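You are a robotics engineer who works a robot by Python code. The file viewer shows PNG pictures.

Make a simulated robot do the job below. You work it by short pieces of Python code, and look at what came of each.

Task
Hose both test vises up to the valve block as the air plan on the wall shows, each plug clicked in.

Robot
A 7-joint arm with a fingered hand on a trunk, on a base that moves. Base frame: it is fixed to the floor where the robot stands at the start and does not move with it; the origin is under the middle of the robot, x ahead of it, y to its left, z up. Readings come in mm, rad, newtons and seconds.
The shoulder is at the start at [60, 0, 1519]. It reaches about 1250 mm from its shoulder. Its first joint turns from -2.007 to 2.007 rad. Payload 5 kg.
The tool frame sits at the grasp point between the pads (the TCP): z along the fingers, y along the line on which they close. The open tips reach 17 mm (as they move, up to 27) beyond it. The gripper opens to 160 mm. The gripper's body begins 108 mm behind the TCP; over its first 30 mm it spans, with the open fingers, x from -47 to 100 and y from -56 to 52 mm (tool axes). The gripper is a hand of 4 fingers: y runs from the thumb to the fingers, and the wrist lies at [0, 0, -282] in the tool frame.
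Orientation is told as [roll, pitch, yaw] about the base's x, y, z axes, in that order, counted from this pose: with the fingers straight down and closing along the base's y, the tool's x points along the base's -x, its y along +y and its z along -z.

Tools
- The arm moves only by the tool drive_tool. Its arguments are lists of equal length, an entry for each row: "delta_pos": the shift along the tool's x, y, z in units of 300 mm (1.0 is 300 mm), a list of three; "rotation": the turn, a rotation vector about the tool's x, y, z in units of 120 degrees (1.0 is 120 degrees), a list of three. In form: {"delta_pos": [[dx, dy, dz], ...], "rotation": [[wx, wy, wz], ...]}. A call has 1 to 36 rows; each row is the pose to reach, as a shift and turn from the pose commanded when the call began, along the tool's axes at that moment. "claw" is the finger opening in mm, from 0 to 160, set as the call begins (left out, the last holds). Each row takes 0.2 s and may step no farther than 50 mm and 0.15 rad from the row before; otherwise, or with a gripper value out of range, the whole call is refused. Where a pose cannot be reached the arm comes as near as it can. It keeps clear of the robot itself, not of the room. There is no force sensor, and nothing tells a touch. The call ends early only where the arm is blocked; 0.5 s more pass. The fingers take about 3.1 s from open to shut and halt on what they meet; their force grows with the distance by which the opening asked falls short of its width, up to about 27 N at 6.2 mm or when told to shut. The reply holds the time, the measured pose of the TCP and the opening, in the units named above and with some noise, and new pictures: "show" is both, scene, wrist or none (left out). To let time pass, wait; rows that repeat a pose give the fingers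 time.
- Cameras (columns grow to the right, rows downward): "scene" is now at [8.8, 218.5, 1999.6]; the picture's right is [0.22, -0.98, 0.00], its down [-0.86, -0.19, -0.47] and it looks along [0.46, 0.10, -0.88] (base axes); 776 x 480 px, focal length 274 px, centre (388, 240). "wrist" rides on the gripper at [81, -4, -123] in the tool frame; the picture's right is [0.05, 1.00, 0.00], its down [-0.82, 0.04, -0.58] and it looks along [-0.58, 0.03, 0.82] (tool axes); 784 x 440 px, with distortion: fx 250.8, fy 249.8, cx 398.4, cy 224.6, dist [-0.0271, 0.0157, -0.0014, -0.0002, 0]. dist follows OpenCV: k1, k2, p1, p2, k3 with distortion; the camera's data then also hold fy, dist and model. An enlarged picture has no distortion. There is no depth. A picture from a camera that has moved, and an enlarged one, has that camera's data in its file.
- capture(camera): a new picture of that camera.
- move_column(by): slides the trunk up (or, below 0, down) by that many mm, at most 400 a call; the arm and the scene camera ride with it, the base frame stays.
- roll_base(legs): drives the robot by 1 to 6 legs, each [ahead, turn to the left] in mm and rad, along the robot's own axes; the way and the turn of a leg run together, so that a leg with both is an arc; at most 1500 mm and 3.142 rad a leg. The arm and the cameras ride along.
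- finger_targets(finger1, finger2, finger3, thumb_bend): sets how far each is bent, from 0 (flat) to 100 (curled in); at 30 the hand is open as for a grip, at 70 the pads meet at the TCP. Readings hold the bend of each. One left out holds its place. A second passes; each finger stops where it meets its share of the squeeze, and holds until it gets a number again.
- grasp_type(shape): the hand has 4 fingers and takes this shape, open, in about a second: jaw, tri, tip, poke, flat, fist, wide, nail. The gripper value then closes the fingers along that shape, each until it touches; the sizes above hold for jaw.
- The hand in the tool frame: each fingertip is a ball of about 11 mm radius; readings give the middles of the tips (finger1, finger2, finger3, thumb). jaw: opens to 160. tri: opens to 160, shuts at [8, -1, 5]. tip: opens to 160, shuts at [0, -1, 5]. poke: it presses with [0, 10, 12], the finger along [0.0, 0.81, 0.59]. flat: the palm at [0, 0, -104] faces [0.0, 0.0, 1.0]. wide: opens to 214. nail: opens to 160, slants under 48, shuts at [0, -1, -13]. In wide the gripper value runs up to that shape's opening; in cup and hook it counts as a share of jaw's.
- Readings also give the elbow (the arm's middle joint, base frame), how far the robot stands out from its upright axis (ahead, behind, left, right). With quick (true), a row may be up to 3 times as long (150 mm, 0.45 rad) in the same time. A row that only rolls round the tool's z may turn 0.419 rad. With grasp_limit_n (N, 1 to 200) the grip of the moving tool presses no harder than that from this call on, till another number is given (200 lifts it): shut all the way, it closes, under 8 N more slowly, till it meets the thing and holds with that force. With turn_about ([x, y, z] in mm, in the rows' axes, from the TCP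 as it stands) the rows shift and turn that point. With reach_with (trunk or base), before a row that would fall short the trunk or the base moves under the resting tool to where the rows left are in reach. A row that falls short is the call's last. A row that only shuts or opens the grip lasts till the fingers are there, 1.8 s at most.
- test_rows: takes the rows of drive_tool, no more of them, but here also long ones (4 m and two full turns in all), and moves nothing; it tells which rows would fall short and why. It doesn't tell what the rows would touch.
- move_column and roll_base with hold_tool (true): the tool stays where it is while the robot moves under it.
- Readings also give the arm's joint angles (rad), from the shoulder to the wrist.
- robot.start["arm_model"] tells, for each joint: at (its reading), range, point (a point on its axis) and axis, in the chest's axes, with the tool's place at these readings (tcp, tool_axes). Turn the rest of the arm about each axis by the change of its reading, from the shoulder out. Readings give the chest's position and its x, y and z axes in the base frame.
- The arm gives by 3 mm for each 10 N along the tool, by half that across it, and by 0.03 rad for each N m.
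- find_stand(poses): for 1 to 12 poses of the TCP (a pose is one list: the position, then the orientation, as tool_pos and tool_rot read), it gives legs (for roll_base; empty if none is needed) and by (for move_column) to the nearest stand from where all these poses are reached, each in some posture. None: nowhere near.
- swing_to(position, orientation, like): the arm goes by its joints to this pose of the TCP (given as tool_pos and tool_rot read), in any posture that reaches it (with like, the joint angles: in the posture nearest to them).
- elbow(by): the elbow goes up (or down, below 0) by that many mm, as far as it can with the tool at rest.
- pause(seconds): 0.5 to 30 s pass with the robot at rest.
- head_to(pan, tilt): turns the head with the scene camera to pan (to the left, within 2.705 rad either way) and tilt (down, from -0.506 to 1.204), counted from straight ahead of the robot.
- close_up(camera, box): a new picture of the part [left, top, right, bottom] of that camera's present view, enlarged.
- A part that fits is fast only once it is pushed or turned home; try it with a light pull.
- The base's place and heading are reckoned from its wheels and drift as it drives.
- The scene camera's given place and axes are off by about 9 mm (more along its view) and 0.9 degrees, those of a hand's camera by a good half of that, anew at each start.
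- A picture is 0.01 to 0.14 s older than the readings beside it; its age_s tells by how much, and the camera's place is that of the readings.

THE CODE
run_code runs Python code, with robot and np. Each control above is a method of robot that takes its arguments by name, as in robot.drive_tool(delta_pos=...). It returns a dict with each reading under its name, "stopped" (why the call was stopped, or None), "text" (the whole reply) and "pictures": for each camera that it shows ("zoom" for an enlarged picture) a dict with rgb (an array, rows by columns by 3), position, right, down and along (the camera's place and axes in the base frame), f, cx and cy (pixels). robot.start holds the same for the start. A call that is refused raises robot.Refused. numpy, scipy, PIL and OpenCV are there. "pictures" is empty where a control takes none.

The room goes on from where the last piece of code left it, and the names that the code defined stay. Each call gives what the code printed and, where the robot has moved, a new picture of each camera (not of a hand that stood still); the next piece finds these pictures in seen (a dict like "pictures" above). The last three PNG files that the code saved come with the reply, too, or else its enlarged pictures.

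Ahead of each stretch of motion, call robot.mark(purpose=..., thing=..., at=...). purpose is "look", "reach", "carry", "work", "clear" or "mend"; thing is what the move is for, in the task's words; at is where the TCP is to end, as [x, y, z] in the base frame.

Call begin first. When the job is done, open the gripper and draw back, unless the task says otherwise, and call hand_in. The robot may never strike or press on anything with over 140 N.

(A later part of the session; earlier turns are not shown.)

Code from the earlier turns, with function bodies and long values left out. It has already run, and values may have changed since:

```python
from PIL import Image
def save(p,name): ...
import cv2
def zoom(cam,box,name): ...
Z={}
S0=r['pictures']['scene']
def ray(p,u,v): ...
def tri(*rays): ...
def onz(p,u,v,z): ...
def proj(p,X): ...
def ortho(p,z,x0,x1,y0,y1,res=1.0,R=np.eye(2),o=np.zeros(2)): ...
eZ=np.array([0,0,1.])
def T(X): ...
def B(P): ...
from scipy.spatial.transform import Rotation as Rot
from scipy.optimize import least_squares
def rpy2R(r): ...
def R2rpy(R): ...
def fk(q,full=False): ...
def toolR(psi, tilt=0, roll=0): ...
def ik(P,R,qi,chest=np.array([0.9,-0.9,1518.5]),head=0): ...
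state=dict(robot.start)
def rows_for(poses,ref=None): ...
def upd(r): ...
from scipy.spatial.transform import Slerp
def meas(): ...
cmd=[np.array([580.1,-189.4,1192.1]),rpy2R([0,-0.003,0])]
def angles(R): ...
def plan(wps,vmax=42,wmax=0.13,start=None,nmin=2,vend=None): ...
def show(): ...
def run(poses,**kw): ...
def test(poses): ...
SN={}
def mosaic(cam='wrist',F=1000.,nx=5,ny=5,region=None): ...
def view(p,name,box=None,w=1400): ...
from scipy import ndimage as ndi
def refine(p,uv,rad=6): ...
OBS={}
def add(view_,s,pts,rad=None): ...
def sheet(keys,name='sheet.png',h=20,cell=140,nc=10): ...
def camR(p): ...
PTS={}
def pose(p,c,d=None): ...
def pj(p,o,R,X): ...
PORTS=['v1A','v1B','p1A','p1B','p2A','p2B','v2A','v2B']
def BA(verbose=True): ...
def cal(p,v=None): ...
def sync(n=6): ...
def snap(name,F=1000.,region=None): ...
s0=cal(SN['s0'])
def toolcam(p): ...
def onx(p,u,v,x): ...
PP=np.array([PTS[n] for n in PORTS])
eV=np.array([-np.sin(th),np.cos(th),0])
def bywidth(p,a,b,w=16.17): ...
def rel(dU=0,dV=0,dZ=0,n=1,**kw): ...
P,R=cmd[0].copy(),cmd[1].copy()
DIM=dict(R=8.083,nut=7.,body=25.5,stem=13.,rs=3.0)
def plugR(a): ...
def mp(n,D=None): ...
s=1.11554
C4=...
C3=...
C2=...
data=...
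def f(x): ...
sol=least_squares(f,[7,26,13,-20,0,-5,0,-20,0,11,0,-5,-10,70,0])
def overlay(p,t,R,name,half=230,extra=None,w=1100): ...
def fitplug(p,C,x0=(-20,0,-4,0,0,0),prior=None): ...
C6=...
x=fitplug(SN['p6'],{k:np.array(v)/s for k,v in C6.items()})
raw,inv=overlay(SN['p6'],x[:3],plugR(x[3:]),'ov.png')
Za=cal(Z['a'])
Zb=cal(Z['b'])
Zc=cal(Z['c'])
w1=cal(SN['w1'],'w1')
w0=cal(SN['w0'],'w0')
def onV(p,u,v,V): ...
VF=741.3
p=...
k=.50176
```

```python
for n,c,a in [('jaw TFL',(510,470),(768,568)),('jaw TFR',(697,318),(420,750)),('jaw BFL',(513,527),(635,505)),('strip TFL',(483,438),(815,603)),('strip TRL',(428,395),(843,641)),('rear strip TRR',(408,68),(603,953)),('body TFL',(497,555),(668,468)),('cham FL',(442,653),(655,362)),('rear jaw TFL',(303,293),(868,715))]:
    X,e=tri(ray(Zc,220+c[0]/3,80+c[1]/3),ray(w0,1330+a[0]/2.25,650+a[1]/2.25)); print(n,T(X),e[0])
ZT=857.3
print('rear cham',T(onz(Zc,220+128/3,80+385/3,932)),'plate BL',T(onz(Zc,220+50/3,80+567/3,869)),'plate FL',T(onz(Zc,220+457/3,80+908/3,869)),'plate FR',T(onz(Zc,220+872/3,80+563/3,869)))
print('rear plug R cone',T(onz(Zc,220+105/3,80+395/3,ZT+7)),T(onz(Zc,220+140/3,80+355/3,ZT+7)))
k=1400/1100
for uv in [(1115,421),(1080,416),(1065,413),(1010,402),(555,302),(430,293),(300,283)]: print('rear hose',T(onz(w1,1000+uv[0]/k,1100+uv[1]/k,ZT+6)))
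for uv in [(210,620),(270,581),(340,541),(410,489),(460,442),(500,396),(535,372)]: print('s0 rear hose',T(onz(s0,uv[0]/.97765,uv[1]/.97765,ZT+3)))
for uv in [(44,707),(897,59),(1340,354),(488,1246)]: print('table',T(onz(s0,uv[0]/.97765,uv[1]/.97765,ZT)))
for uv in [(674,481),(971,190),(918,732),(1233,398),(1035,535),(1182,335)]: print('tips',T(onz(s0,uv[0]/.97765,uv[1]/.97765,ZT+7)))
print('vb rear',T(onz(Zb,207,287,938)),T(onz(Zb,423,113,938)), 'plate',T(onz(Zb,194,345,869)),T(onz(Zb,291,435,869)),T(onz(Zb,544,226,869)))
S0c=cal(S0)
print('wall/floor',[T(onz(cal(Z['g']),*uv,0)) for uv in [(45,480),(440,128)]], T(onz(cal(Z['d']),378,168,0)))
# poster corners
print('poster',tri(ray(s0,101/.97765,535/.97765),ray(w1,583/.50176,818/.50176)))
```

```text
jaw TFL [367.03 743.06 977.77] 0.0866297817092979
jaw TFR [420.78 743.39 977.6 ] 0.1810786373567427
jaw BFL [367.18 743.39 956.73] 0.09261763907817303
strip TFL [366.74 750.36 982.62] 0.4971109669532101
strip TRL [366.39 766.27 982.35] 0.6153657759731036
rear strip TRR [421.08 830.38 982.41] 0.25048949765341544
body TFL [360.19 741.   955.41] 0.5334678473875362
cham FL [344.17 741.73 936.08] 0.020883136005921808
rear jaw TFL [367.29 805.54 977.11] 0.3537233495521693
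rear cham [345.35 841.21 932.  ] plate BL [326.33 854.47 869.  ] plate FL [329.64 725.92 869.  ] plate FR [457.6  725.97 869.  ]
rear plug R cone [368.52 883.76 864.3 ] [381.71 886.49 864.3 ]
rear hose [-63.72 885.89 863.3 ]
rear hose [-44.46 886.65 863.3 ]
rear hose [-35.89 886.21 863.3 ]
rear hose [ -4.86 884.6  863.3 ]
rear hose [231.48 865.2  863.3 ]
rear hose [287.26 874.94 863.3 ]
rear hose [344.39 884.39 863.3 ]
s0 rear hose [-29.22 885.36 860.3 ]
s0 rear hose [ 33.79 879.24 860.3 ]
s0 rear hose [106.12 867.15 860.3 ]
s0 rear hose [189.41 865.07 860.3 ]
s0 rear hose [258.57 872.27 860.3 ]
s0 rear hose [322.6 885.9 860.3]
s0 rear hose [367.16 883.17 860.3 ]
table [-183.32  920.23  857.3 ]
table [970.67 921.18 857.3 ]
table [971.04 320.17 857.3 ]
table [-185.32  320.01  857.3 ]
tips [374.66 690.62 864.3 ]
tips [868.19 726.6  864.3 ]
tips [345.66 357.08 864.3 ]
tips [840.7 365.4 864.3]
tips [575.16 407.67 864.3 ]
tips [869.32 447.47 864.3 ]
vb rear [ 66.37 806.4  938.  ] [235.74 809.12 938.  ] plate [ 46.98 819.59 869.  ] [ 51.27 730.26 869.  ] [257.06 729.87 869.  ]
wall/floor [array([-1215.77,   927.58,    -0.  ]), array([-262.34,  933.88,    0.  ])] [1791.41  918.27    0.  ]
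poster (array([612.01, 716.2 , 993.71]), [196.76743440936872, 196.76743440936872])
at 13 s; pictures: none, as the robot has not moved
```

```python
PU=dict(zip(PORTS,T(PP)[:,0])); ZP=902.35
def sdbox(X,lo,hi):
    lo=np.array(lo,float);hi=np.array(hi,float); q=np.abs(X-(lo+hi)/2)-(hi-lo)/2
    return np.linalg.norm(np.maximum(q,0),axis=1)+np.minimum(q.max(1),0)
def world(X,plugs=(),table=True,tray=True):
    d={}
    for n,c in (('v1',-87.2),('v2',393.7)):
        b=sdbox(X,[c-49.5,741.3,857],[c+49.5,841.3,955.5]); ch=((np.abs(X[:,0]-c)-49.5)*19.5+(X[:,2]-936)*16)/25.2
        d[n+'body']=np.maximum(b,ch); d[n+'jaw']=sdbox(X,[c-27,743,950],[c+27,831,982.5]); d[n+'plate']=sdbox(X,[c-64,726,850],[c+64,855,869.5])
    d['vb']=sdbox(X,[69.5,741.3,857],[237.5,808,938]); d['vbplate']=sdbox(X,[50,730,850],[257,819,869.5])
    for c in (114,193): d['valve%d'%c]=sdbox(X,[c-29,748,930],[c+29,803,959]); d['knob%d'%c]=sdbox(X,[c-15,768,950],[c+15,800,987])
    d['wall']=WALL-X[:,1]
    if table: d['table']=sdbox(X,[-184,320,830],[971,920,ZT])
    if tray:
        d['tray']=np.minimum.reduce([sdbox(X,[108,468,850],[230,473,887.5]),sdbox(X,[108,570,850],[230,575,887.5]),sdbox(X,[108,468,850],[113,575,887.5]),sdbox(X,[225,468,850],[230,575,887.5]),sdbox(X,[108,468,850],[230,575,860.5])])
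    d['reg']=np.minimum(sdbox(X,[675,468,850],[797,580,867]),sdbox(X,[690,485,850],[780,565,1010]))
    for n in plugs:
        d['plug'+n]=np.minimum(np.hypot(np.hypot(X[:,0]-PU[n],X[:,2]-ZP),np.maximum(0,716+6-X[:,1]))-8,np.hypot(np.hypot(X[:,0]-PU[n],X[:,2]-ZP),np.maximum(0,670-X[:,1]))-4)
    return d
WALL=935
def handmodel(op=5,squeezed=True):
    h=op/2-13
    ch={'thumb':[([0,-35,-118],19),([0,-65.1-h*.8,-60.5],17),([0,-46.5-h,-23.8],14.5),([0,-25.6-h,-14.2],13)],
        'f2':[([0,35,-115],14),([0,66.2+h*.8,-58.6],14),([0,47.5+h,-22.7],12.5),([0,24.3+h,-12],11)]}
    for n,x in (('f1',30),('f3',-30)):
        ch[n]=[([x,35,-115],14),([x,69.5,-63.7],14),([x,93.7,-27.3],12.5),([x,106.7,-2],11)] if squeezed else [([x,35,-115],14),([x,76.9,-69.7],14),([x,106.5,-37.4],12.5),([x,123.4,-14.3],11)]
    ch['palm']=[([-25,-30,-130],25),([-25,30,-130],25),([25,30,-130],25),([25,-30,-130],25),([-25,-30,-130],25)]
    ch['cam']=[([50,-4,-140],15),([85,-4,-128],20)]; ch['wrist']=[([0,0,-160],50),([0,0,-290],55)]
    out={}
    for n,c in ch.items():
        a=np.array([np.r_[p,r] for p,r in c],float); out[n]=np.vstack([np.linspace(a[i],a[i+1],14) for i in range(len(a)-1)])
    return out
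def clear(P,R,H,top=3,**kw):
    res=[]
    for n,a in H.items():
        X=T(P+a[:,:3]@R.T)
        for k,d in world(X,**kw).items(): res.append((round(float((d-a[:,3]).min()),1),n,k))
    return sorted(res)[:top]
def inpose(port,roll,gap=0,tp=np.array([-19.6,-0.7,-3.4]),psi=0,tilt=0):
    R=toolR(psi,tilt,roll); return B([PU[port],VF-gap,ZP])-R@tp,R
for port,pl in [('v1B',()),('v1A',('v1B',)),('p1A',('v1B',)),('p1B',('p1A',)),('p1A',('p1B',)),('p2A',('p1B',)),('p2B',('p2A',)),('v2A',('p2B',)),('v2B',('v2A',))]:
    for roll in (-15,-8,0,10,20,30):
        print(port,pl,roll,clear(*inpose(port,roll),handmodel(5,True),plugs=pl,top=2),clear(*inpose(port,roll),handmodel(22,False),plugs=pl,top=2))
```

```text
v1B () -15 [(-1.0, 'f3', 'v1body'), (4.9, 'f1', 'table')] [(5.8, 'f2', 'v1body'), (5.8, 'thumb', 'v1body')]
v1B () -8 [(-1.4, 'f3', 'v1body'), (-1.2, 'f3', 'v1jaw')] [(2.0, 'f3', 'v1jaw'), (5.6, 'f2', 'v1body')]
v1B () 0 [(-7.5, 'f3', 'v1jaw'), (0.3, 'f3', 'v1body')] [(-2.4, 'f3', 'v1jaw'), (5.7, 'f2', 'v1body')]
v1B () 10 [(-12.3, 'f3', 'v1jaw'), (0.8, 'f3', 'v1body')] [(-5.5, 'f3', 'v1jaw'), (6.1, 'f2', 'v1body')]
v1B () 20 [(-14.9, 'f3', 'v1jaw'), (2.2, 'f3', 'v1body')] [(-5.6, 'f3', 'v1jaw'), (6.4, 'f2', 'v1body')]
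v1B () 30 [(-13.7, 'f3', 'v1jaw'), (5.0, 'f3', 'v1body')] [(-2.4, 'f3', 'v1jaw'), (6.4, 'thumb', 'v1body')]
v1A ('v1B',) -15 [(3.6, 'thumb', 'v1body'), (3.9, 'thumb', 'v1jaw')] [(3.8, 'thumb', 'v1body'), (4.0, 'thumb', 'v1jaw')]
v1A ('v1B',) -8 [(3.3, 'thumb', 'v1body'), (3.7, 'thumb', 'v1jaw')] [(2.2, 'thumb', 'plugv1B'), (3.4, 'thumb', 'v1body')]
v1A ('v1B',) 0 [(-0.3, 'thumb', 'plugv1B'), (2.8, 'thumb', 'v1body')] [(-3.3, 'thumb', 'plugv1B'), (2.8, 'thumb', 'v1body')]
v1A ('v1B',) 10 [(-7.4, 'thumb', 'plugv1B'), (2.4, 'thumb', 'v1body')] [(-10.7, 'thumb', 'plugv1B'), (2.4, 'thumb', 'v1body')]
v1A ('v1B',) 20 [(-14.4, 'thumb', 'plugv1B'), (2.0, 'thumb', 'v1body')] [(-18.3, 'thumb', 'plugv1B'), (2.6, 'thumb', 'v1body')]
v1A ('v1B',) 30 [(-20.9, 'thumb', 'plugv1B'), (3.0, 'thumb', 'v1body')] [(-18.3, 'thumb', 'plugv1B'), (3.4, 'thumb', 'v1body')]
p1A ('v1B',) -15 [(2.6, 'f3', 'v1plate'), (4.7, 'thumb', 'vb')] [(-2.7, 'f3', 'v1body'), (0.3, 'f3', 'v1plate')]
p1A ('v1B',) -8 [(4.4, 'thumb', 'vb'), (8.1, 'f2', 'vb')] [(-4.4, 'f3', 'v1body'), (4.5, 'thumb', 'vb')]
p1A ('v1B',) 0 [(4.0, 'thumb', 'vb'), (8.0, 'f2', 'vb')] [(-4.1, 'f3', 'v1body'), (4.0, 'thumb', 'vb')]
p1A ('v1B',) 10 [(3.4, 'thumb', 'vb'), (7.8, 'f2', 'vb')] [(-0.4, 'f3', 'v1body'), (3.3, 'thumb', 'vb')]
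p1A ('v1B',) 20 [(2.6, 'thumb', 'vb'), (7.5, 'f2', 'vb')] [(2.5, 'thumb', 'vb'), (8.1, 'f2', 'vb')]
p1A ('v1B',) 30 [(-1.3, 'palm', 'knob193'), (2.1, 'thumb', 'vb')] [(-1.3, 'palm', 'knob193'), (2.1, 'thumb', 'vb')]
p1B ('p1A',) -15 [(-11.8, 'f2', 'plugp1A'), (4.7, 'thumb', 'vb')] [(-14.9, 'f2', 'plugp1A'), (4.8, 'thumb', 'vb')]
p1B ('p1A',) -8 [(-7.0, 'f2', 'plugp1A'), (4.4, 'thumb', 'vb')] [(-10.1, 'f2', 'plugp1A'), (4.5, 'thumb', 'vb')]
p1B ('p1A',) 0 [(-1.6, 'f2', 'plugp1A'), (4.0, 'thumb', 'vb')] [(-4.7, 'f2', 'plugp1A'), (4.0, 'thumb', 'vb')]
p1B ('p1A',) 10 [(3.4, 'thumb', 'vb'), (3.9, 'f3', 'valve114')] [(1.5, 'f2', 'plugp1A'), (3.3, 'thumb', 'vb')]
p1B ('p1A',) 20 [(2.6, 'thumb', 'vb'), (2.7, 'f3', 'knob114')] [(2.5, 'thumb', 'vb'), (5.8, 'f3', 'knob114')]
p1B ('p1A',) 30 [(1.7, 'palm', 'knob193'), (2.1, 'thumb', 'vb')] [(1.7, 'palm', 'knob193'), (2.1, 'thumb', 'vb')]
p1A ('p1B',) -15 [(2.6, 'f3', 'v1plate'), (4.7, 'thumb', 'vb')] [(-2.7, 'f3', 'v1body'), (0.3, 'f3', 'v1plate')]
p1A ('p1B',) -8 [(3.3, 'thumb', 'plugp1B'), (4.4, 'thumb', 'vb')] [(-4.4, 'f3', 'v1body'), (0.3, 'thumb', 'plugp1B')]
p1A ('p1B',) 0 [(-1.7, 'thumb', 'plugp1B'), (4.0, 'thumb', 'vb')] [(-4.8, 'thumb', 'plugp1B'), (-4.1, 'f3', 'v1body')]
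p1A ('p1B',) 10 [(-8.4, 'thumb', 'plugp1B'), (3.4, 'thumb', 'vb')] [(-11.5, 'thumb', 'plugp1B'), (-0.4, 'f3', 'v1body')]
p1A ('p1B',) 20 [(-15.4, 'thumb', 'plugp1B'), (2.6, 'thumb', 'vb')] [(-18.4, 'thumb', 'plugp1B'), (2.5, 'thumb', 'vb')]
p1A ('p1B',) 30 [(-21.7, 'thumb', 'plugp1B'), (-1.3, 'palm', 'knob193')] [(-18.4, 'thumb', 'plugp1B'), (-1.3, 'palm', 'knob193')]
p2A ('p1B',) -15 [(-23.8, 'f3', 'vb'), (-17.7, 'f3', 'valve114')] [(-17.4, 'f3', 'vb'), (-14.9, 'f2', 'plugp1B')]
p2A ('p1B',) -8 [(-23.4, 'f3', 'vb'), (-17.7, 'f3', 'valve114')] [(-15.8, 'f3', 'valve114'), (-15.6, 'f3', 'vb')]
p2A ('p1B',) 0 [(-22.0, 'f3', 'vb'), (-17.4, 'f3', 'valve114')] [(-13.8, 'f3', 'valve114'), (-11.3, 'f3', 'vb')]
p2A ('p1B',) 10 [(-18.0, 'f3', 'vb'), (-16.8, 'f3', 'valve114')] [(-9.3, 'f3', 'valve114'), (-2.8, 'f3', 'vb')]
p2A ('p1B',) 20 [(-16.0, 'f3', 'valve114'), (-11.2, 'f3', 'vb')] [(-1.8, 'f3', 'valve114'), (2.6, 'f3', 'knob114')]
p2A ('p1B',) 30 [(-11.5, 'f3', 'valve114'), (2.8, 'f3', 'knob114')] [(3.5, 'f3', 'knob114'), (3.9, 'thumb', 'vb')]
p2B ('p2A',) -15 [(-23.8, 'f3', 'vb'), (-17.7, 'f3', 'valve114')] [(-23.6, 'f3', 'vb'), (-17.7, 'f3', 'valve114')]
p2B ('p2A',) -8 [(-23.4, 'f3', 'vb'), (-17.7, 'f3', 'valve114')] [(-23.1, 'f3', 'vb'), (-17.6, 'f3', 'valve114')]
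p2B ('p2A',) 0 [(-22.9, 'f3', 'vb'), (-17.4, 'f3', 'valve114')] [(-22.3, 'f3', 'vb'), (-17.0, 'f3', 'valve114')]
p2B ('p2A',) 10 [(-21.9, 'f3', 'vb'), (-16.8, 'f3', 'valve114')] [(-16.2, 'f3', 'valve114'), (-14.4, 'f3', 'vb')]
p2B ('p2A',) 20 [(-16.0, 'f3', 'valve114'), (-11.2, 'f3', 'vb')] [(-14.7, 'f3', 'valve114'), (3.6, 'f3', 'knob114')]
p2B ('p2A',) 30 [(-14.7, 'f3', 'valve114'), (2.5, 'f3', 'knob193')] [(3.8, 'f3', 'valve114'), (4.3, 'f3', 'knob114')]
v2A ('p2B',) -15 [(0.9, 'f3', 'vbplate'), (3.6, 'thumb', 'v2body')] [(0.3, 'f3', 'vbplate'), (0.5, 'f3', 'vb')]
v2A ('p2B',) -8 [(3.3, 'thumb', 'v2body'), (3.7, 'thumb', 'v2jaw')] [(-1.2, 'f3', 'vb'), (3.4, 'thumb', 'v2body')]
v2A ('p2B',) 0 [(2.8, 'thumb', 'v2body'), (3.5, 'thumb', 'v2jaw')] [(-0.9, 'f3', 'vb'), (2.8, 'thumb', 'v2body')]
v2A ('p2B',) 10 [(2.4, 'thumb', 'v2body'), (5.2, 'thumb', 'v2jaw')] [(2.4, 'thumb', 'v2body'), (2.9, 'f3', 'vb')]
v2A ('p2B',) 20 [(2.0, 'thumb', 'v2body'), (7.0, 'f2', 'v2body')] [(2.6, 'thumb', 'v2body'), (7.8, 'f2', 'v2body')]
v2A ('p2B',) 30 [(3.0, 'thumb', 'v2body'), (3.7, 'f3', 'v2jaw')] [(3.4, 'thumb', 'v2body'), (6.8, 'f2', 'v2body')]
v2B ('v2A',) -15 [(-11.2, 'f2', 'plugv2A'), (-0.9, 'f3', 'v2body')] [(-14.5, 'f2', 'plugv2A'), (5.8, 'f2', 'v2body')]
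v2B ('v2A',) -8 [(-6.1, 'f2', 'plugv2A'), (-1.3, 'f3', 'v2body')] [(-9.2, 'f2', 'plugv2A'), (2.0, 'f3', 'v2jaw')]
v2B ('v2A',) 0 [(-7.5, 'f3', 'v2jaw'), (-0.2, 'f2', 'plugv2A')] [(-3.3, 'f2', 'plugv2A'), (-2.4, 'f3', 'v2jaw')]
v2B ('v2A',) 10 [(-12.3, 'f3', 'v2jaw'), (0.9, 'f3', 'v2body')] [(-5.4, 'f3', 'v2jaw'), (3.6, 'f2', 'plugv2A')]
v2B ('v2A',) 20 [(-14.8, 'f3', 'v2jaw'), (2.2, 'f3', 'v2body')] [(-5.6, 'f3', 'v2jaw'), (6.4, 'f2', 'v2body')]
v2B ('v2A',) 30 [(-13.7, 'f3', 'v2jaw'), (5.0, 'f3', 'v2body')] [(-2.4, 'f3', 'v2jaw'), (6.4, 'thumb', 'v2body')]
at 13 s; pictures: none, as the robot has not moved
```

```python
TP=np.array([-19.6,-0.7,-3.4])
Pg,Rg=inpose('v1B',-13,gap=30,tp=TP); g=T(Pg); print(g)
ps=plan([([-40,420,925],(70,0,0)),([-150,520,925],(20,0,-4)),([-110,630,910],(0,0,-11)),(g,(0,0,-13))],vmax=36,wmax=0.11)
test(ps); print(min(clear(P,R,handmodel())[0] for P,R in ps))
run(ps)
p=snap('w4',1500.,(290,150,500,340)); print(view(p,'w4.png',w=1255))
```

```text
[-65.05 691.7  898.88]
21 every row is in reach
fingertips at the last pose, as now bent (base frame): [[207.0, 650.0, 877.0], [298.0, 628.0, 908.0], [238.0, 701.0, 878.0], [323.0, 613.0, 918.0]]
(6.5, 'f3', 'v1body')
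t 17.7 TCP [-65.36 691.13 899.8 ] ang [  0.32   0.29 -13.12] cmd [-65.05 691.7  898.88] open 3.7 stopped None 
 q [-1.531, 1.367, -0.349, 1.494, 0.337, 0.407, -1.464] tips [[30.4, 96.5, 4.9], [-0.3, 12.6, -10.9], [-30.4, 94.7, 4.4], [0.6, -16.2, -12.6]] chest [1.0, 1.2, 1518.3]
sync [-65.31 691.75 899.01] [  0.31   0.25 -13.  ] sd [0. 0. 0.]
1.0
at 18 s; pictures: scene, wrist, w4.png
```

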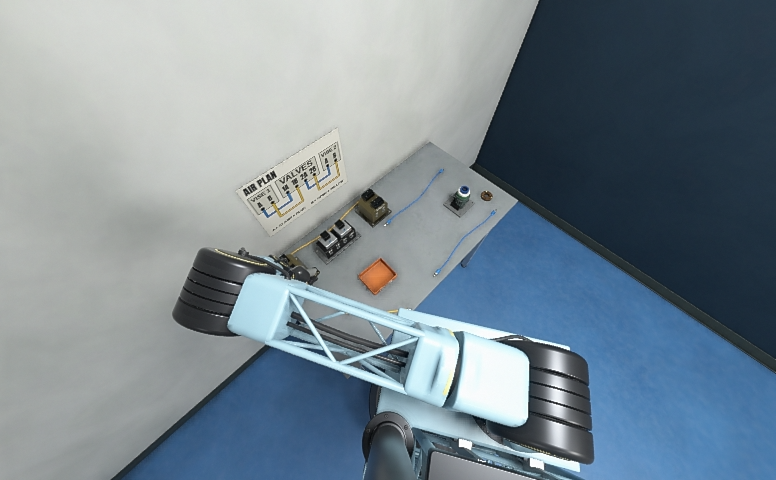

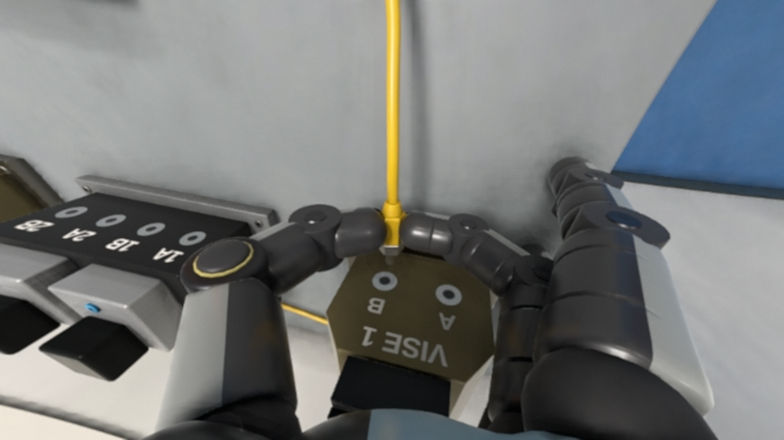

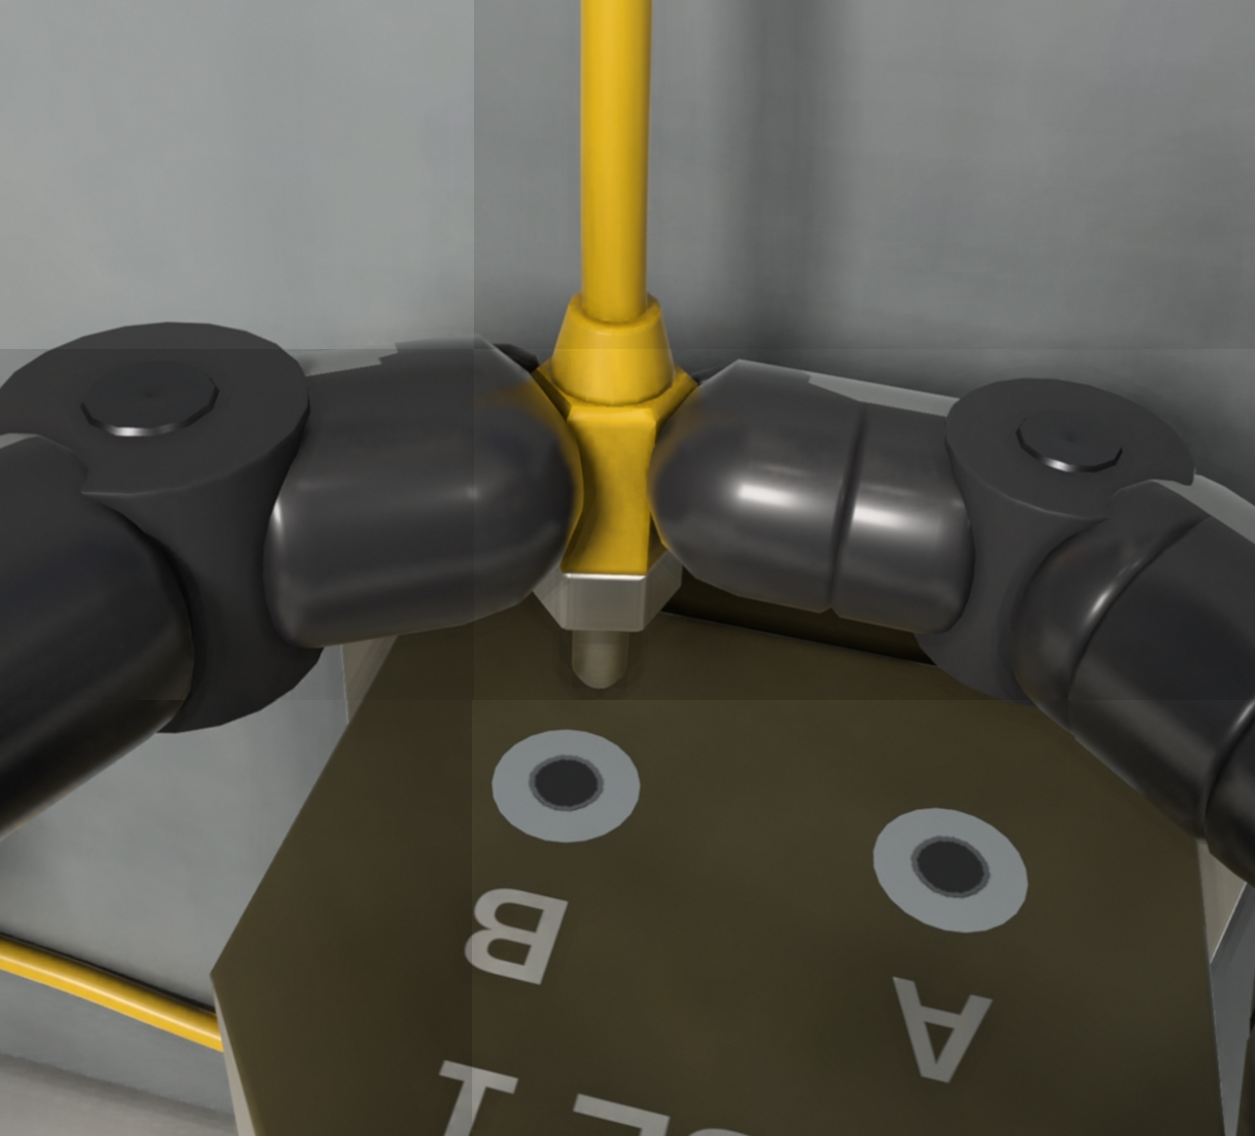

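```python
SN['p7']=SN.pop('w4'); p=snap('w4',1000.,(0,130,520,400)); s=view(p,'w4.png'); print(s)
def pred(v,n): return proj(cal(SN[v],v),PTS[n])[0]
def auto(v,names):
    c=cal(SN[v],v)
    for n in names:
        uv=proj(c,PTS[n])[0]; dep=(PTS[n]-c['position'])@c['along']
        rad=int(max(4,(3.5 if n in PORTS else 1.6)*c['f']/dep)); u=refine(SN[v],uv,rad); u=refine(SN[v],u,rad); OBS[(v,n)]=u; print(n,uv,u-uv)
    sheet([(v,n) for n in names],h=45,cell=180,nc=7)
auto('w4',['v1A','v1B','p1A','p1B','p2A','p2B','vbFL'])
print(state['bend'])
```

```text
sync [-65.31 691.75 899.01] [  0.31   0.25 -13.  ] sd [0. 0. 0.]
0.6753497346840328
v1A [1804.45  654.09] [-14.88   3.11]
v1B [1548.58  599.21] [-15.27   2.38]
p1A [771.54 430.05] [-13.55   1.66]
p1B [603.36 393.47] [-12.4    1.68]
p2A [445.37 359.28] [-11.58   1.54]
p2B [295.67 326.65] [-10.18   1.73]
vbFL [1037.1   375.02] [0. 0.]
[26.0, 73.0, 26.0, 60.0]
at 18 s; pictures: w4.png, sheet.png
```

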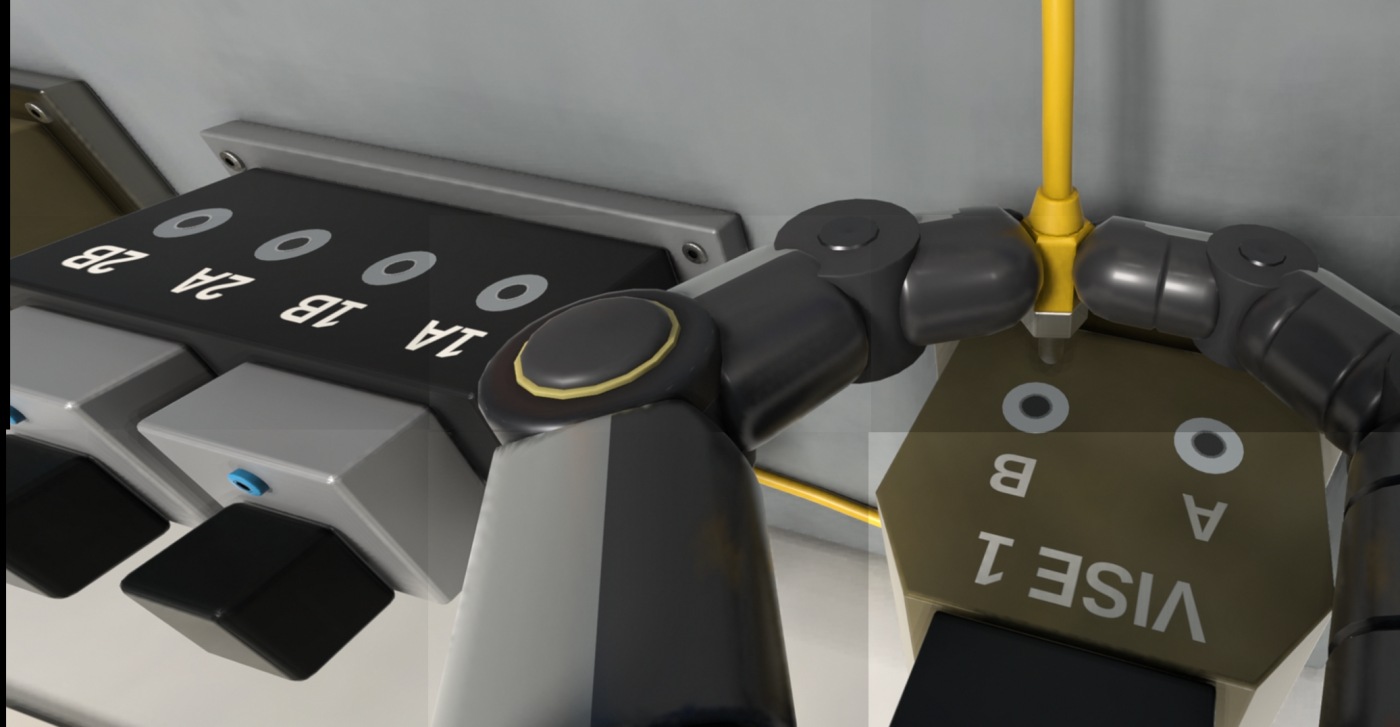

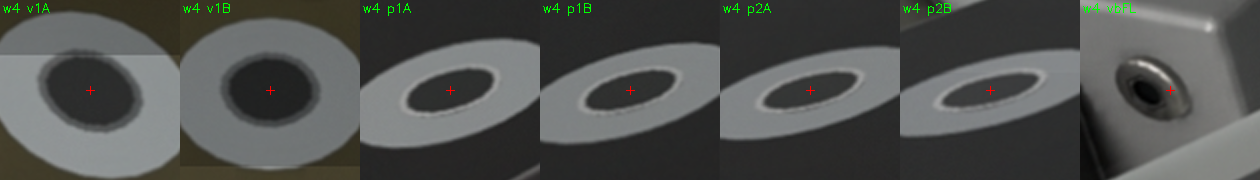

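```python
OBS[('w4','vbFL')]+=(-11,0.5); add('w4',0.67535,dict(vbFR=(229,160,8),v2FL=(36,111,6)))
BA()
p=SN['p7']
C=dict(rL=(531,375),rR=(697,381),rTL=(570,417),rTR=(656,421),nTL=(563,573),nTR=(647,575),fTL=(563,629),fTR=(643,631),fR=(681,581),tip=(599,662))
x=fitplug(p,{k:np.array(v,float) for k,v in C.items()})
raw,inv=overlay(p,x[:3],plugR(x[3:]),'ov.png',half=260)
def ring(p,uv,rad):
    # fit the outer grey ring edge; returns edge points
    g=cv2.GaussianBlur(p['rgb'].astype('f4').mean(2),(0,0),1.0); pts=[]
    for a in np.linspace(0,2*np.pi,72,endpoint=False):
        rr=np.arange(rad[0],rad[1],0.25); xs=uv[0]+rr*np.cos(a); ys=uv[1]+rr*np.sin(a)
        v=ndi.map_coordinates(g,[ys,xs],order=1); d=-np.gradient(v); i=np.argmax(d); pts.append((xs[i],ys[i]))
    return np.array(pts)
c=cal(p,'w4')
for n,uv in (('v1B',(566,783)),('v1A',(950,867))):
    e=ring(p,uv,(45,90)); X=np.array([onV(c,*q,T(PTS[n])[1]) for q in e])
    so=least_squares(lambda z:np.hypot(X[:,0]-z[0],X[:,2]-z[1])-z[2],[X[:,0].mean(),X[:,2].mean(),9],loss='soft_l1',f_scale=.1); print(n,so.x,np.std(so.fun),onV(c,*refine(p,uv,28),T(PTS[n])[1]))
```

```text
cost 7.532842388835797 w [ 2.78 -0.13 -0.93] [ 0.24  0.04 -0.04] sd [0.51 0.6  0.94] [0.1  0.07 0.09] s [-4.61 -4.52 10.02] [ 0.44  0.19 -0.49]
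w0 [-0.13  0.03 -0.05] [0.02 0.05 0.01]
w1 [0.25 0.07 0.43] [ 0.07 -0.07 -0.04]
w2 [ 0.01 -0.28 -0.15] [-0.05 -0.01  0.  ]
w3 [-0.1   0.19  0.02] [ 0.02 -0.01  0.03]
w4 [-0.04 -0.03 -0.18] [-0.01  0.   -0.  ]
btip [345.27 357.8  863.57] [0.94 1.13 2.81]
cFL [-182.86  321.56  858.03] [2.27 1.49 1.87]
cFR [965.61 317.68 864.49] [13.78  3.58 13.4 ]
p1A [ 95.17 740.24 904.31] [0.75 0.59 1.11]
p1B [135.07 740.13 904.3 ] [0.74 0.61 1.11]
p2A [175.   740.08 904.27] [0.72 0.64 1.11]
p2B [214.94 740.02 904.22] [0.71 0.68 1.11]
rgBL [685.39 565.34 869.12] [1.58 1.02 1.58]
rgFL [686.26 475.82 868.13] [1.47 0.9  1.56]
rgFR [785.45 474.62 869.12] [2.9  1.4  3.13]
v1A [-106.93  740.83  904.28] [0.72 0.81 1.13]
v1B [-62.82 740.72 904.33] [0.72 0.7  1.11]
v1FL [-139.86  736.12  872.73] [0.85 1.26 1.19]
v1FR [-30.01 736.31 872.73] [0.7  1.12 1.15]
v2A [372.86 739.58 904.21] [0.74 0.89 1.14]
v2B [416.78 739.62 904.27] [0.82 0.94 1.14]
v2FL [339.84 735.26 872.55] [0.77 0.83 1.14]
vbFL [ 60.11 740.66 872.64] [0.84 0.64 1.17]
vbFR [249.63 740.06 872.89] [0.75 0.74 1.12]
ytip [ 83.68 405.95 866.81] [1.52 1.26 2.75]
ytip2 [576.09 405.32 867.32] [2.19 1.04 2.8 ]
bad [] [ 0.19  0.26 -0.04 -0.33]
plug [-19.14  -0.65  -4.34   0.16   0.77   1.49] sd [0.6  0.09 0.68 0.23 0.53 0.66] rms 1.6932135999563753
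v1B [-62.85 904.43   8.48] 0.02991595760114629 [-62.87 740.72 904.45]
v1A [-106.92  904.43    8.49] 0.03189981690200753 [-107.    740.83  904.38]
at 18 s; pictures: ov.png
```

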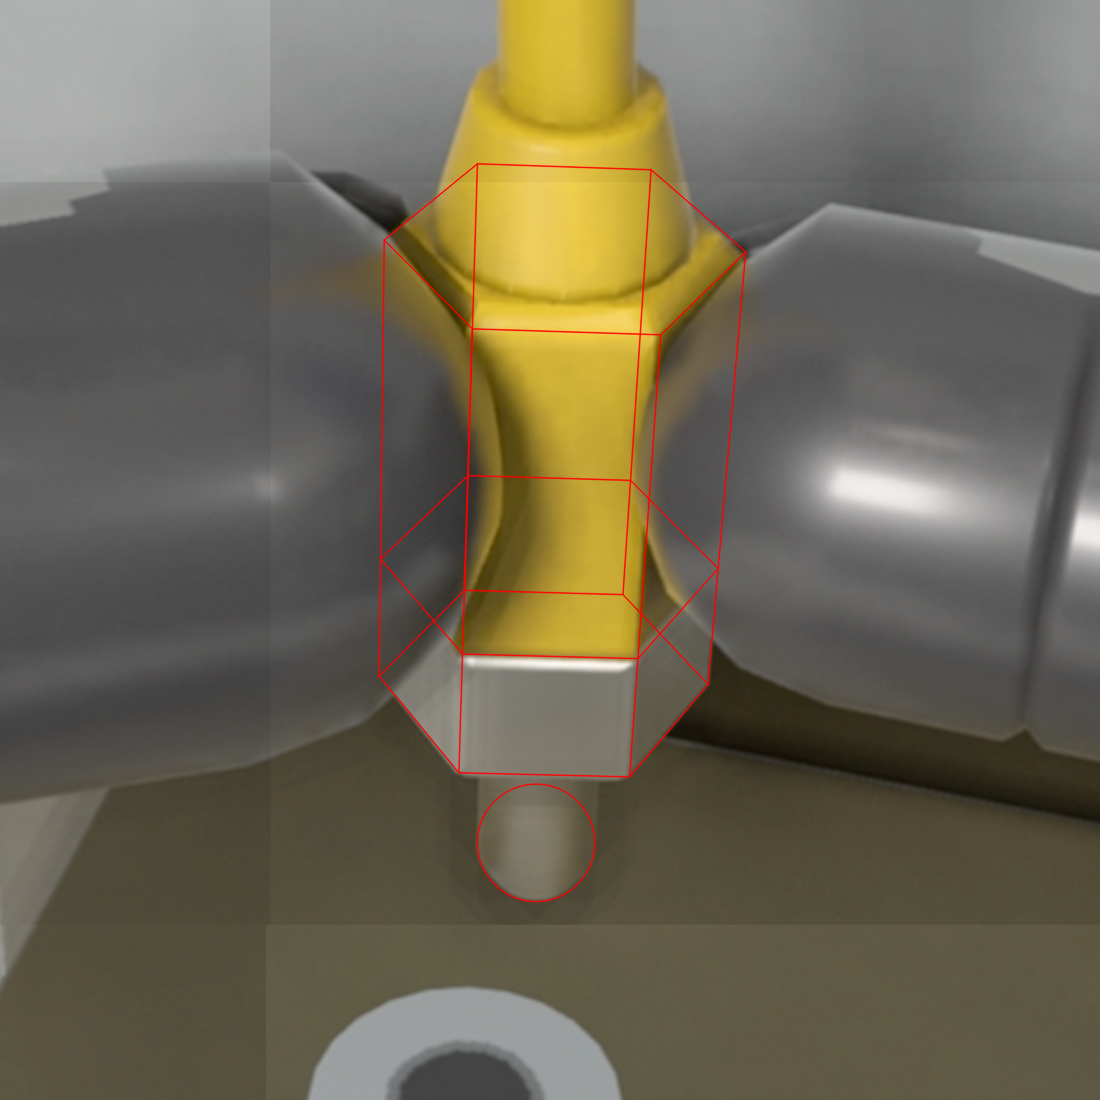

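```python
r=upd(robot.finger_targets(finger1=0,finger3=0)); show(); print(state['bend'])
p=snap('p8',1500.,(325,170,455,310)); print(view(p,'p8.png',w=p['rgb'].shape[1]))
```

```text
t 18.7 TCP [-65.06 691.2  899.7 ] ang [  0.15   0.4  -13.12] cmd [-65.31 691.75 899.01] open 126.5 stopped None 
 q [-1.532, 1.367, -0.349, 1.496, 0.339, 0.407, -1.464] tips [[29.5, 121.5, -12.6], [-0.3, 12.6, -10.9], [-29.3, 122.6, -13.1], [-0.3, -16.3, -14.2]] chest [1.2, 1.4, 1518.3]
[4.0, 73.0, 4.0, 59.0]
sync [-65.15 691.86 898.82] [  0.26   0.31 -13.04] sd [0. 0. 0.]
1.0
at 19 s; pictures: scene, wrist, p8.png
```

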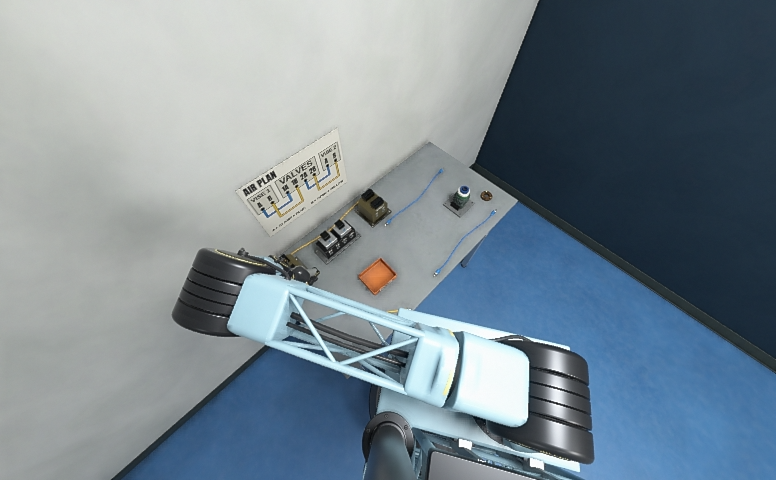

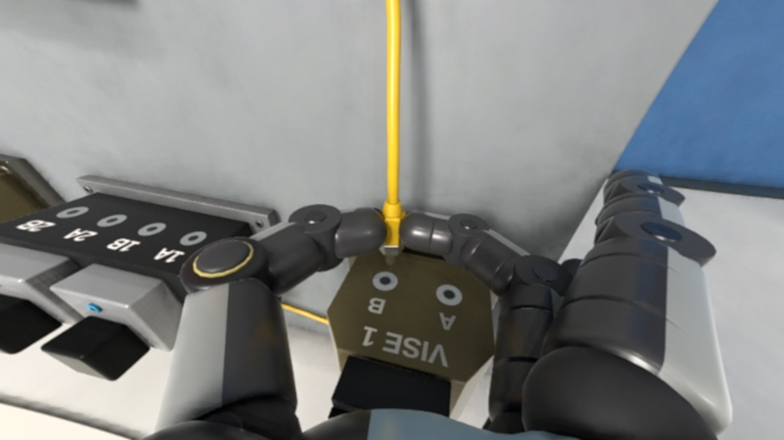

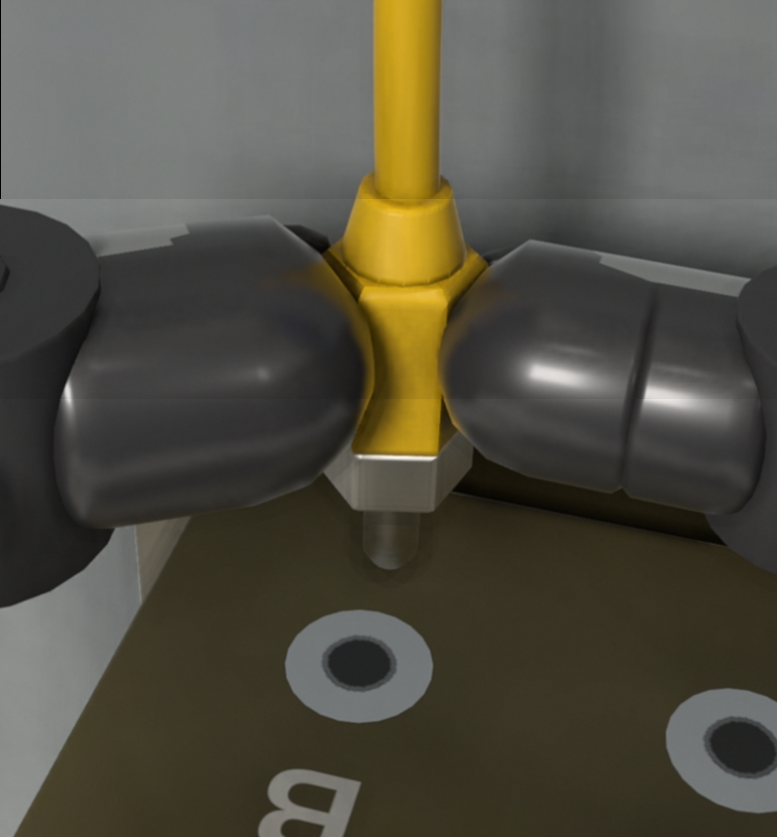

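```python
PP=np.array([PTS[n] for n in PORTS]); d=PP[-1]-PP[0]; th=np.arctan2(d[1],d[0])
eU=np.array([np.cos(th),np.sin(th),0]); eV=np.array([-np.sin(th),np.cos(th),0]); RT=np.stack([eU,eV,eZ],1); print(T(PP))
def portfit(p,X0,arc=None,dbg=None):
    """3D centre of the port ring (radius 8.5, facing -V) from one picture"""
    c=cal(p); g=cv2.GaussianBlur(p['rgb'].astype('f4').mean(2),(0,0),1.0); X=np.array(X0,float)
    an=np.linspace(0,2*np.pi,90,endpoint=False)
    dirs=np.outer(np.cos(an),eU)+np.outer(np.sin(an),eZ)
    for it,wd in enumerate((2.6,1.5,0.6)):
        pts=[];good=[]
        for dv in dirs:
            rr=np.arange(8.5-wd,8.5+wd,0.03); uv=proj(c,X+np.outer(rr,dv))
            v=ndi.map_coordinates(g,[uv[:,1],uv[:,0]],order=1); dd=-np.gradient(v); i=np.argmax(dd)
            pts.append(uv[i]); good.append(dd[i]>0.6)
        pts=np.array(pts)[np.array(good)]; rs=[ray(c,*q) for q in pts]; O=rs[0][0]; D=np.array([q[1] for q in rs])
        def f(Y):
            Q=O+D*(((Y-O)@eV)/(D@eV))[:,None]; return np.r_[np.linalg.norm(Q-Y,axis=1)-8.5,0.01*(Y-X0)]
        so=least_squares(f,X,loss='cauchy',f_scale=0.08); X=so.x
    inl=np.abs(so.fun[:-3])<0.15
    print('port',T(X),'inliers',inl.sum(),'rms',np.std(so.fun[:-3][inl]).round(3)); return X
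def circ(p,X,r):
    an=np.linspace(0,2*np.pi,60); return (X+r*(np.outer(np.cos(an),eU)+np.outer(np.sin(an),eZ))-p['P'])@p['R']
def status(p,x,Xp):
    R=p['R']@plugR(x[3:]); o=p['P']+p['R']@x[:3]; ax=-R[:,0]; tip=o+ax*DIM['stem']
    a=T(ax); print('tip-port',T(tip-Xp),'nut-port',T(o-Xp),'yaw',np.degrees(np.arctan2(-a[0],a[1])).round(2),'pitch up',np.degrees(np.arcsin(a[2])).round(2)); return o,ax
def shiftC(C,pa,pb): return {k:(np.array(v,float)-[pa['cx'],pa['cy']])*pb['f']/pa['f']+[pb['cx'],pb['cy']] for k,v in C.items()}
p=SN['p8']; Xp=portfit(p,PTS['v1B'])
C=dict(rL=(323,256),rR=(489,262),rTL=(362,298),rTR=(449,302),nTL=(355,454),nTR=(439,456),fTL=(355,510),fTR=(435,512),fR=(473,462),tip=(391,543))
x=fitplug(p,{k:np.array(v,float) for k,v in C.items()}); o,ax=status(p,x,Xp)
def goplug(x,Xp,gap,ang=None,n=3,dz=0,du=0,**kw):
    # put the nut face 'gap' in front of the port, the stem tip on the port axis
    R=cmd[1] if ang is None else toolR(*ang)
    tipT=x[:3]+plugR(x[3:])@[-DIM['stem']+1.5,0,0]
    P=Xp+eV*(DIM['stem']-1.5-gap)+eZ*dz+eU*du-R@tipT
    print('move',T(P-cmd[0]),clear(P,R,handmodel(5,False),top=2))
    sl=Slerp([0,1],Rot.from_matrix([cmd[1],R])); P0=cmd[0].copy()
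    return run([(P0+(P-P0)*(i+1)/n,sl((i+1)/n).as_matrix()) for i in range(n)],**kw)
goplug(x,Xp,15.7,(0,0.3,-13))
p=snap('p9',1500.,(325,170,455,310)); Xp=portfit(p,Xp); status(p,x,Xp); overlay(p,x[:3],plugR(x[3:]),'ov.png',half=260,extra=[circ(p,Xp,8.5),circ(p,Xp,3.7)]);
```

```text
[[-108.64  740.58  904.28]
 [ -64.52  740.57  904.33]
 [  93.46  740.45  904.31]
 [ 133.37  740.44  904.3 ]
 [ 173.3   740.48  904.27]
 [ 213.23  740.51  904.22]
 [ 371.15  740.44  904.21]
 [ 415.07  740.58  904.27]]
port [-64.55 740.98 904.19] inliers 90 rms 0.032
plug [-19.1   -0.52  -4.47   0.19   0.74   1.56] sd [0.58 0.09 0.66 0.22 0.51 0.63] rms 1.6396419024138524
tip-port [ -2.91 -16.48  -0.53] nut-port [ -2.82 -30.2   -0.79] yaw 0.38 pitch up 1.08
move [ 2.69 14.49  0.57] [(6.4, 'f3', 'v1jaw'), (8.2, 'f3', 'v1body')]
t 19.8 TCP [-62.97 706.45 901.2 ] ang [ -0.18   0.17 -13.18] cmd [-64.06 706.2  899.39] open 128.8 stopped None 
 q [-1.531, 1.386, -0.37, 1.45, 0.367, 0.44, -1.48] tips [[30.1, 124.8, -15.4], [-0.3, 12.6, -10.9], [-29.9, 124.7, -14.7], [-0.3, -16.3, -14.2]] chest [1.2, 0.4, 1518.8]
sync [-62.54 705.98 898.41] [ -0.05   0.33 -13.19] sd [0. 0. 0.]
port [-63.1  740.85 902.73] inliers 80 rms 0.032
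tip-port [ 0.07 -2.09  0.52] nut-port [  0.05 -15.8    0.25] yaw -0.06 pitch up 1.09
at 20 s; pictures: scene, wrist, ov.png
```

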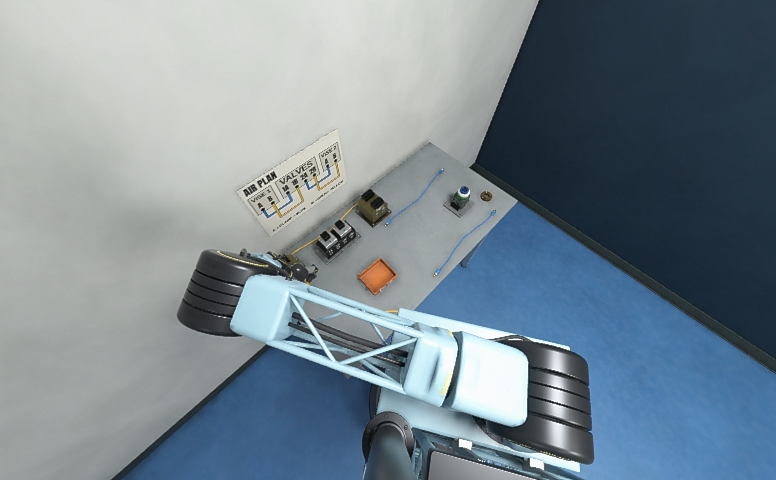

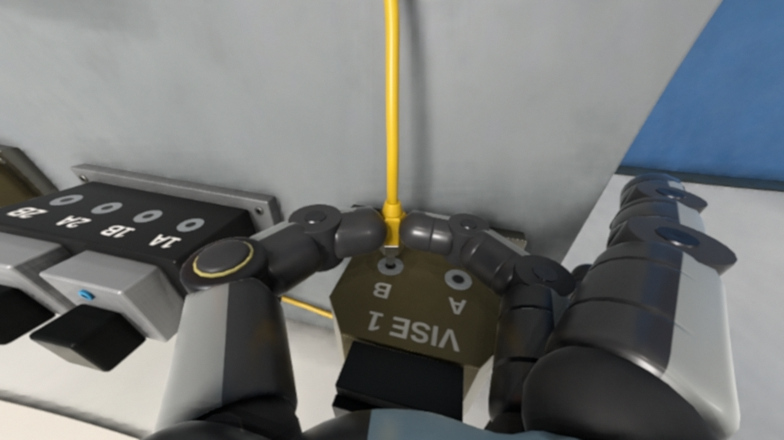

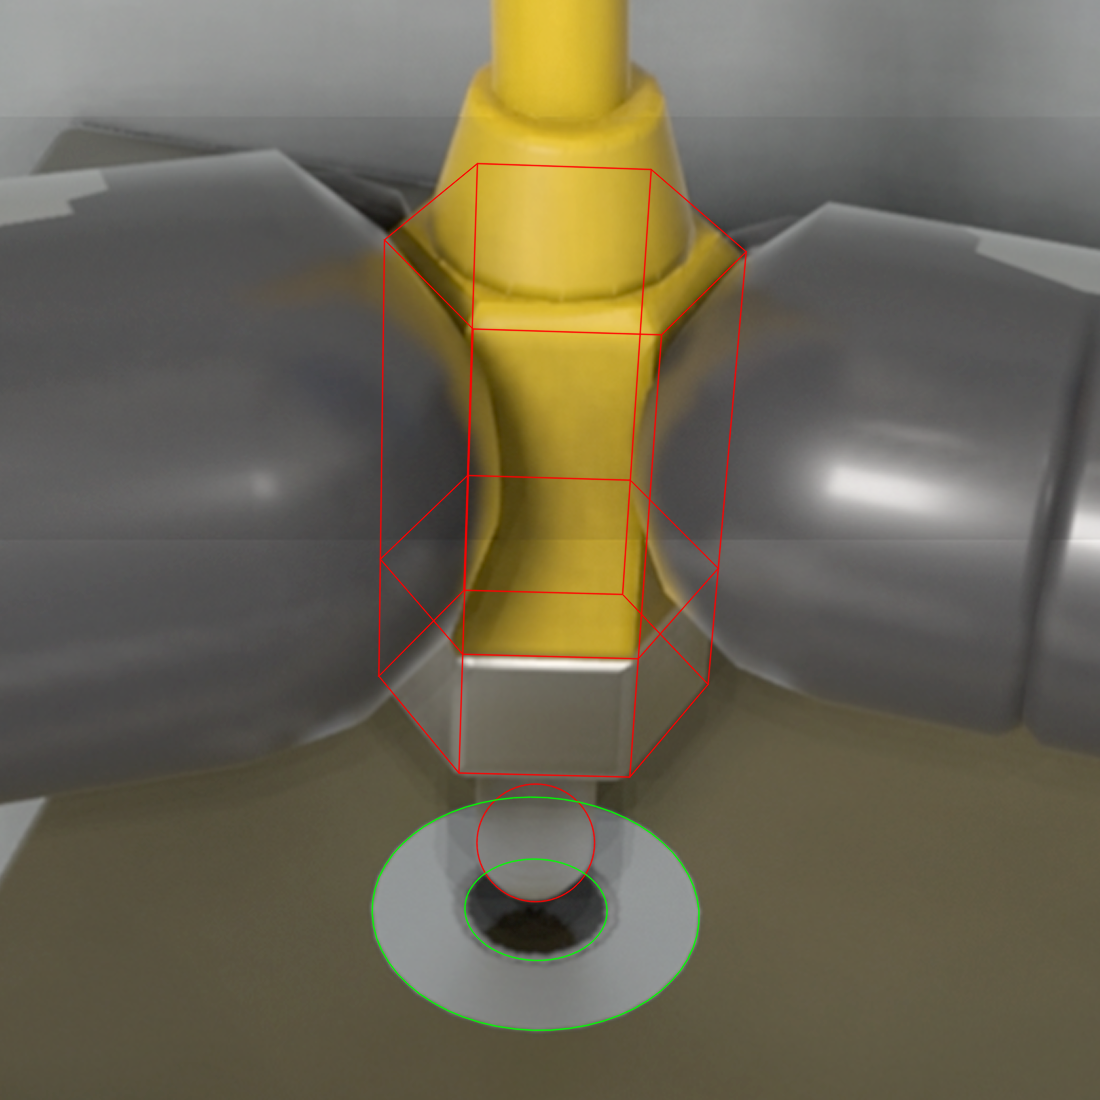

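```python
robot.mark(purpose='work',thing='push yellow plug into vise 1 port B',at=[float(v) for v in cmd[0]+eV*17])
rel(0,10,-0.4,n=3)
p=snap('p10',1500.,(325,170,455,310)); Xp=portfit(p,Xp); status(p,x,Xp); overlay(p,x[:3],plugR(x[3:]),'ov.png',half=260,extra=[circ(p,Xp,8.5),circ(p,Xp,3.7)]);
```

```text
t 20.6 TCP [-62.76 714.61 900.5 ] ang [ -0.18   0.17 -13.18] cmd [-62.54 715.98 898.01] open 128.4 stopped None 
 q [-1.525, 1.395, -0.374, 1.422, 0.361, 0.459, -1.475] tips [[30.1, 124.8, -15.4], [-0.3, 12.6, -10.9], [-29.9, 124.7, -14.7], [-0.3, -16.3, -14.2]] chest [0.9, 0.1, 1518.8]
sync [-64.1  714.83 898.22] [ -0.18   0.33 -13.22] sd [0. 0. 0.]
port [-64.49 741.62 903.17] inliers 65 rms 0.029
tip-port [-0.03  6.   -0.11] nut-port [-0.07 -7.71 -0.37] yaw -0.19 pitch up 1.1
at 21 s; pictures: scene, wrist, ov.png
```

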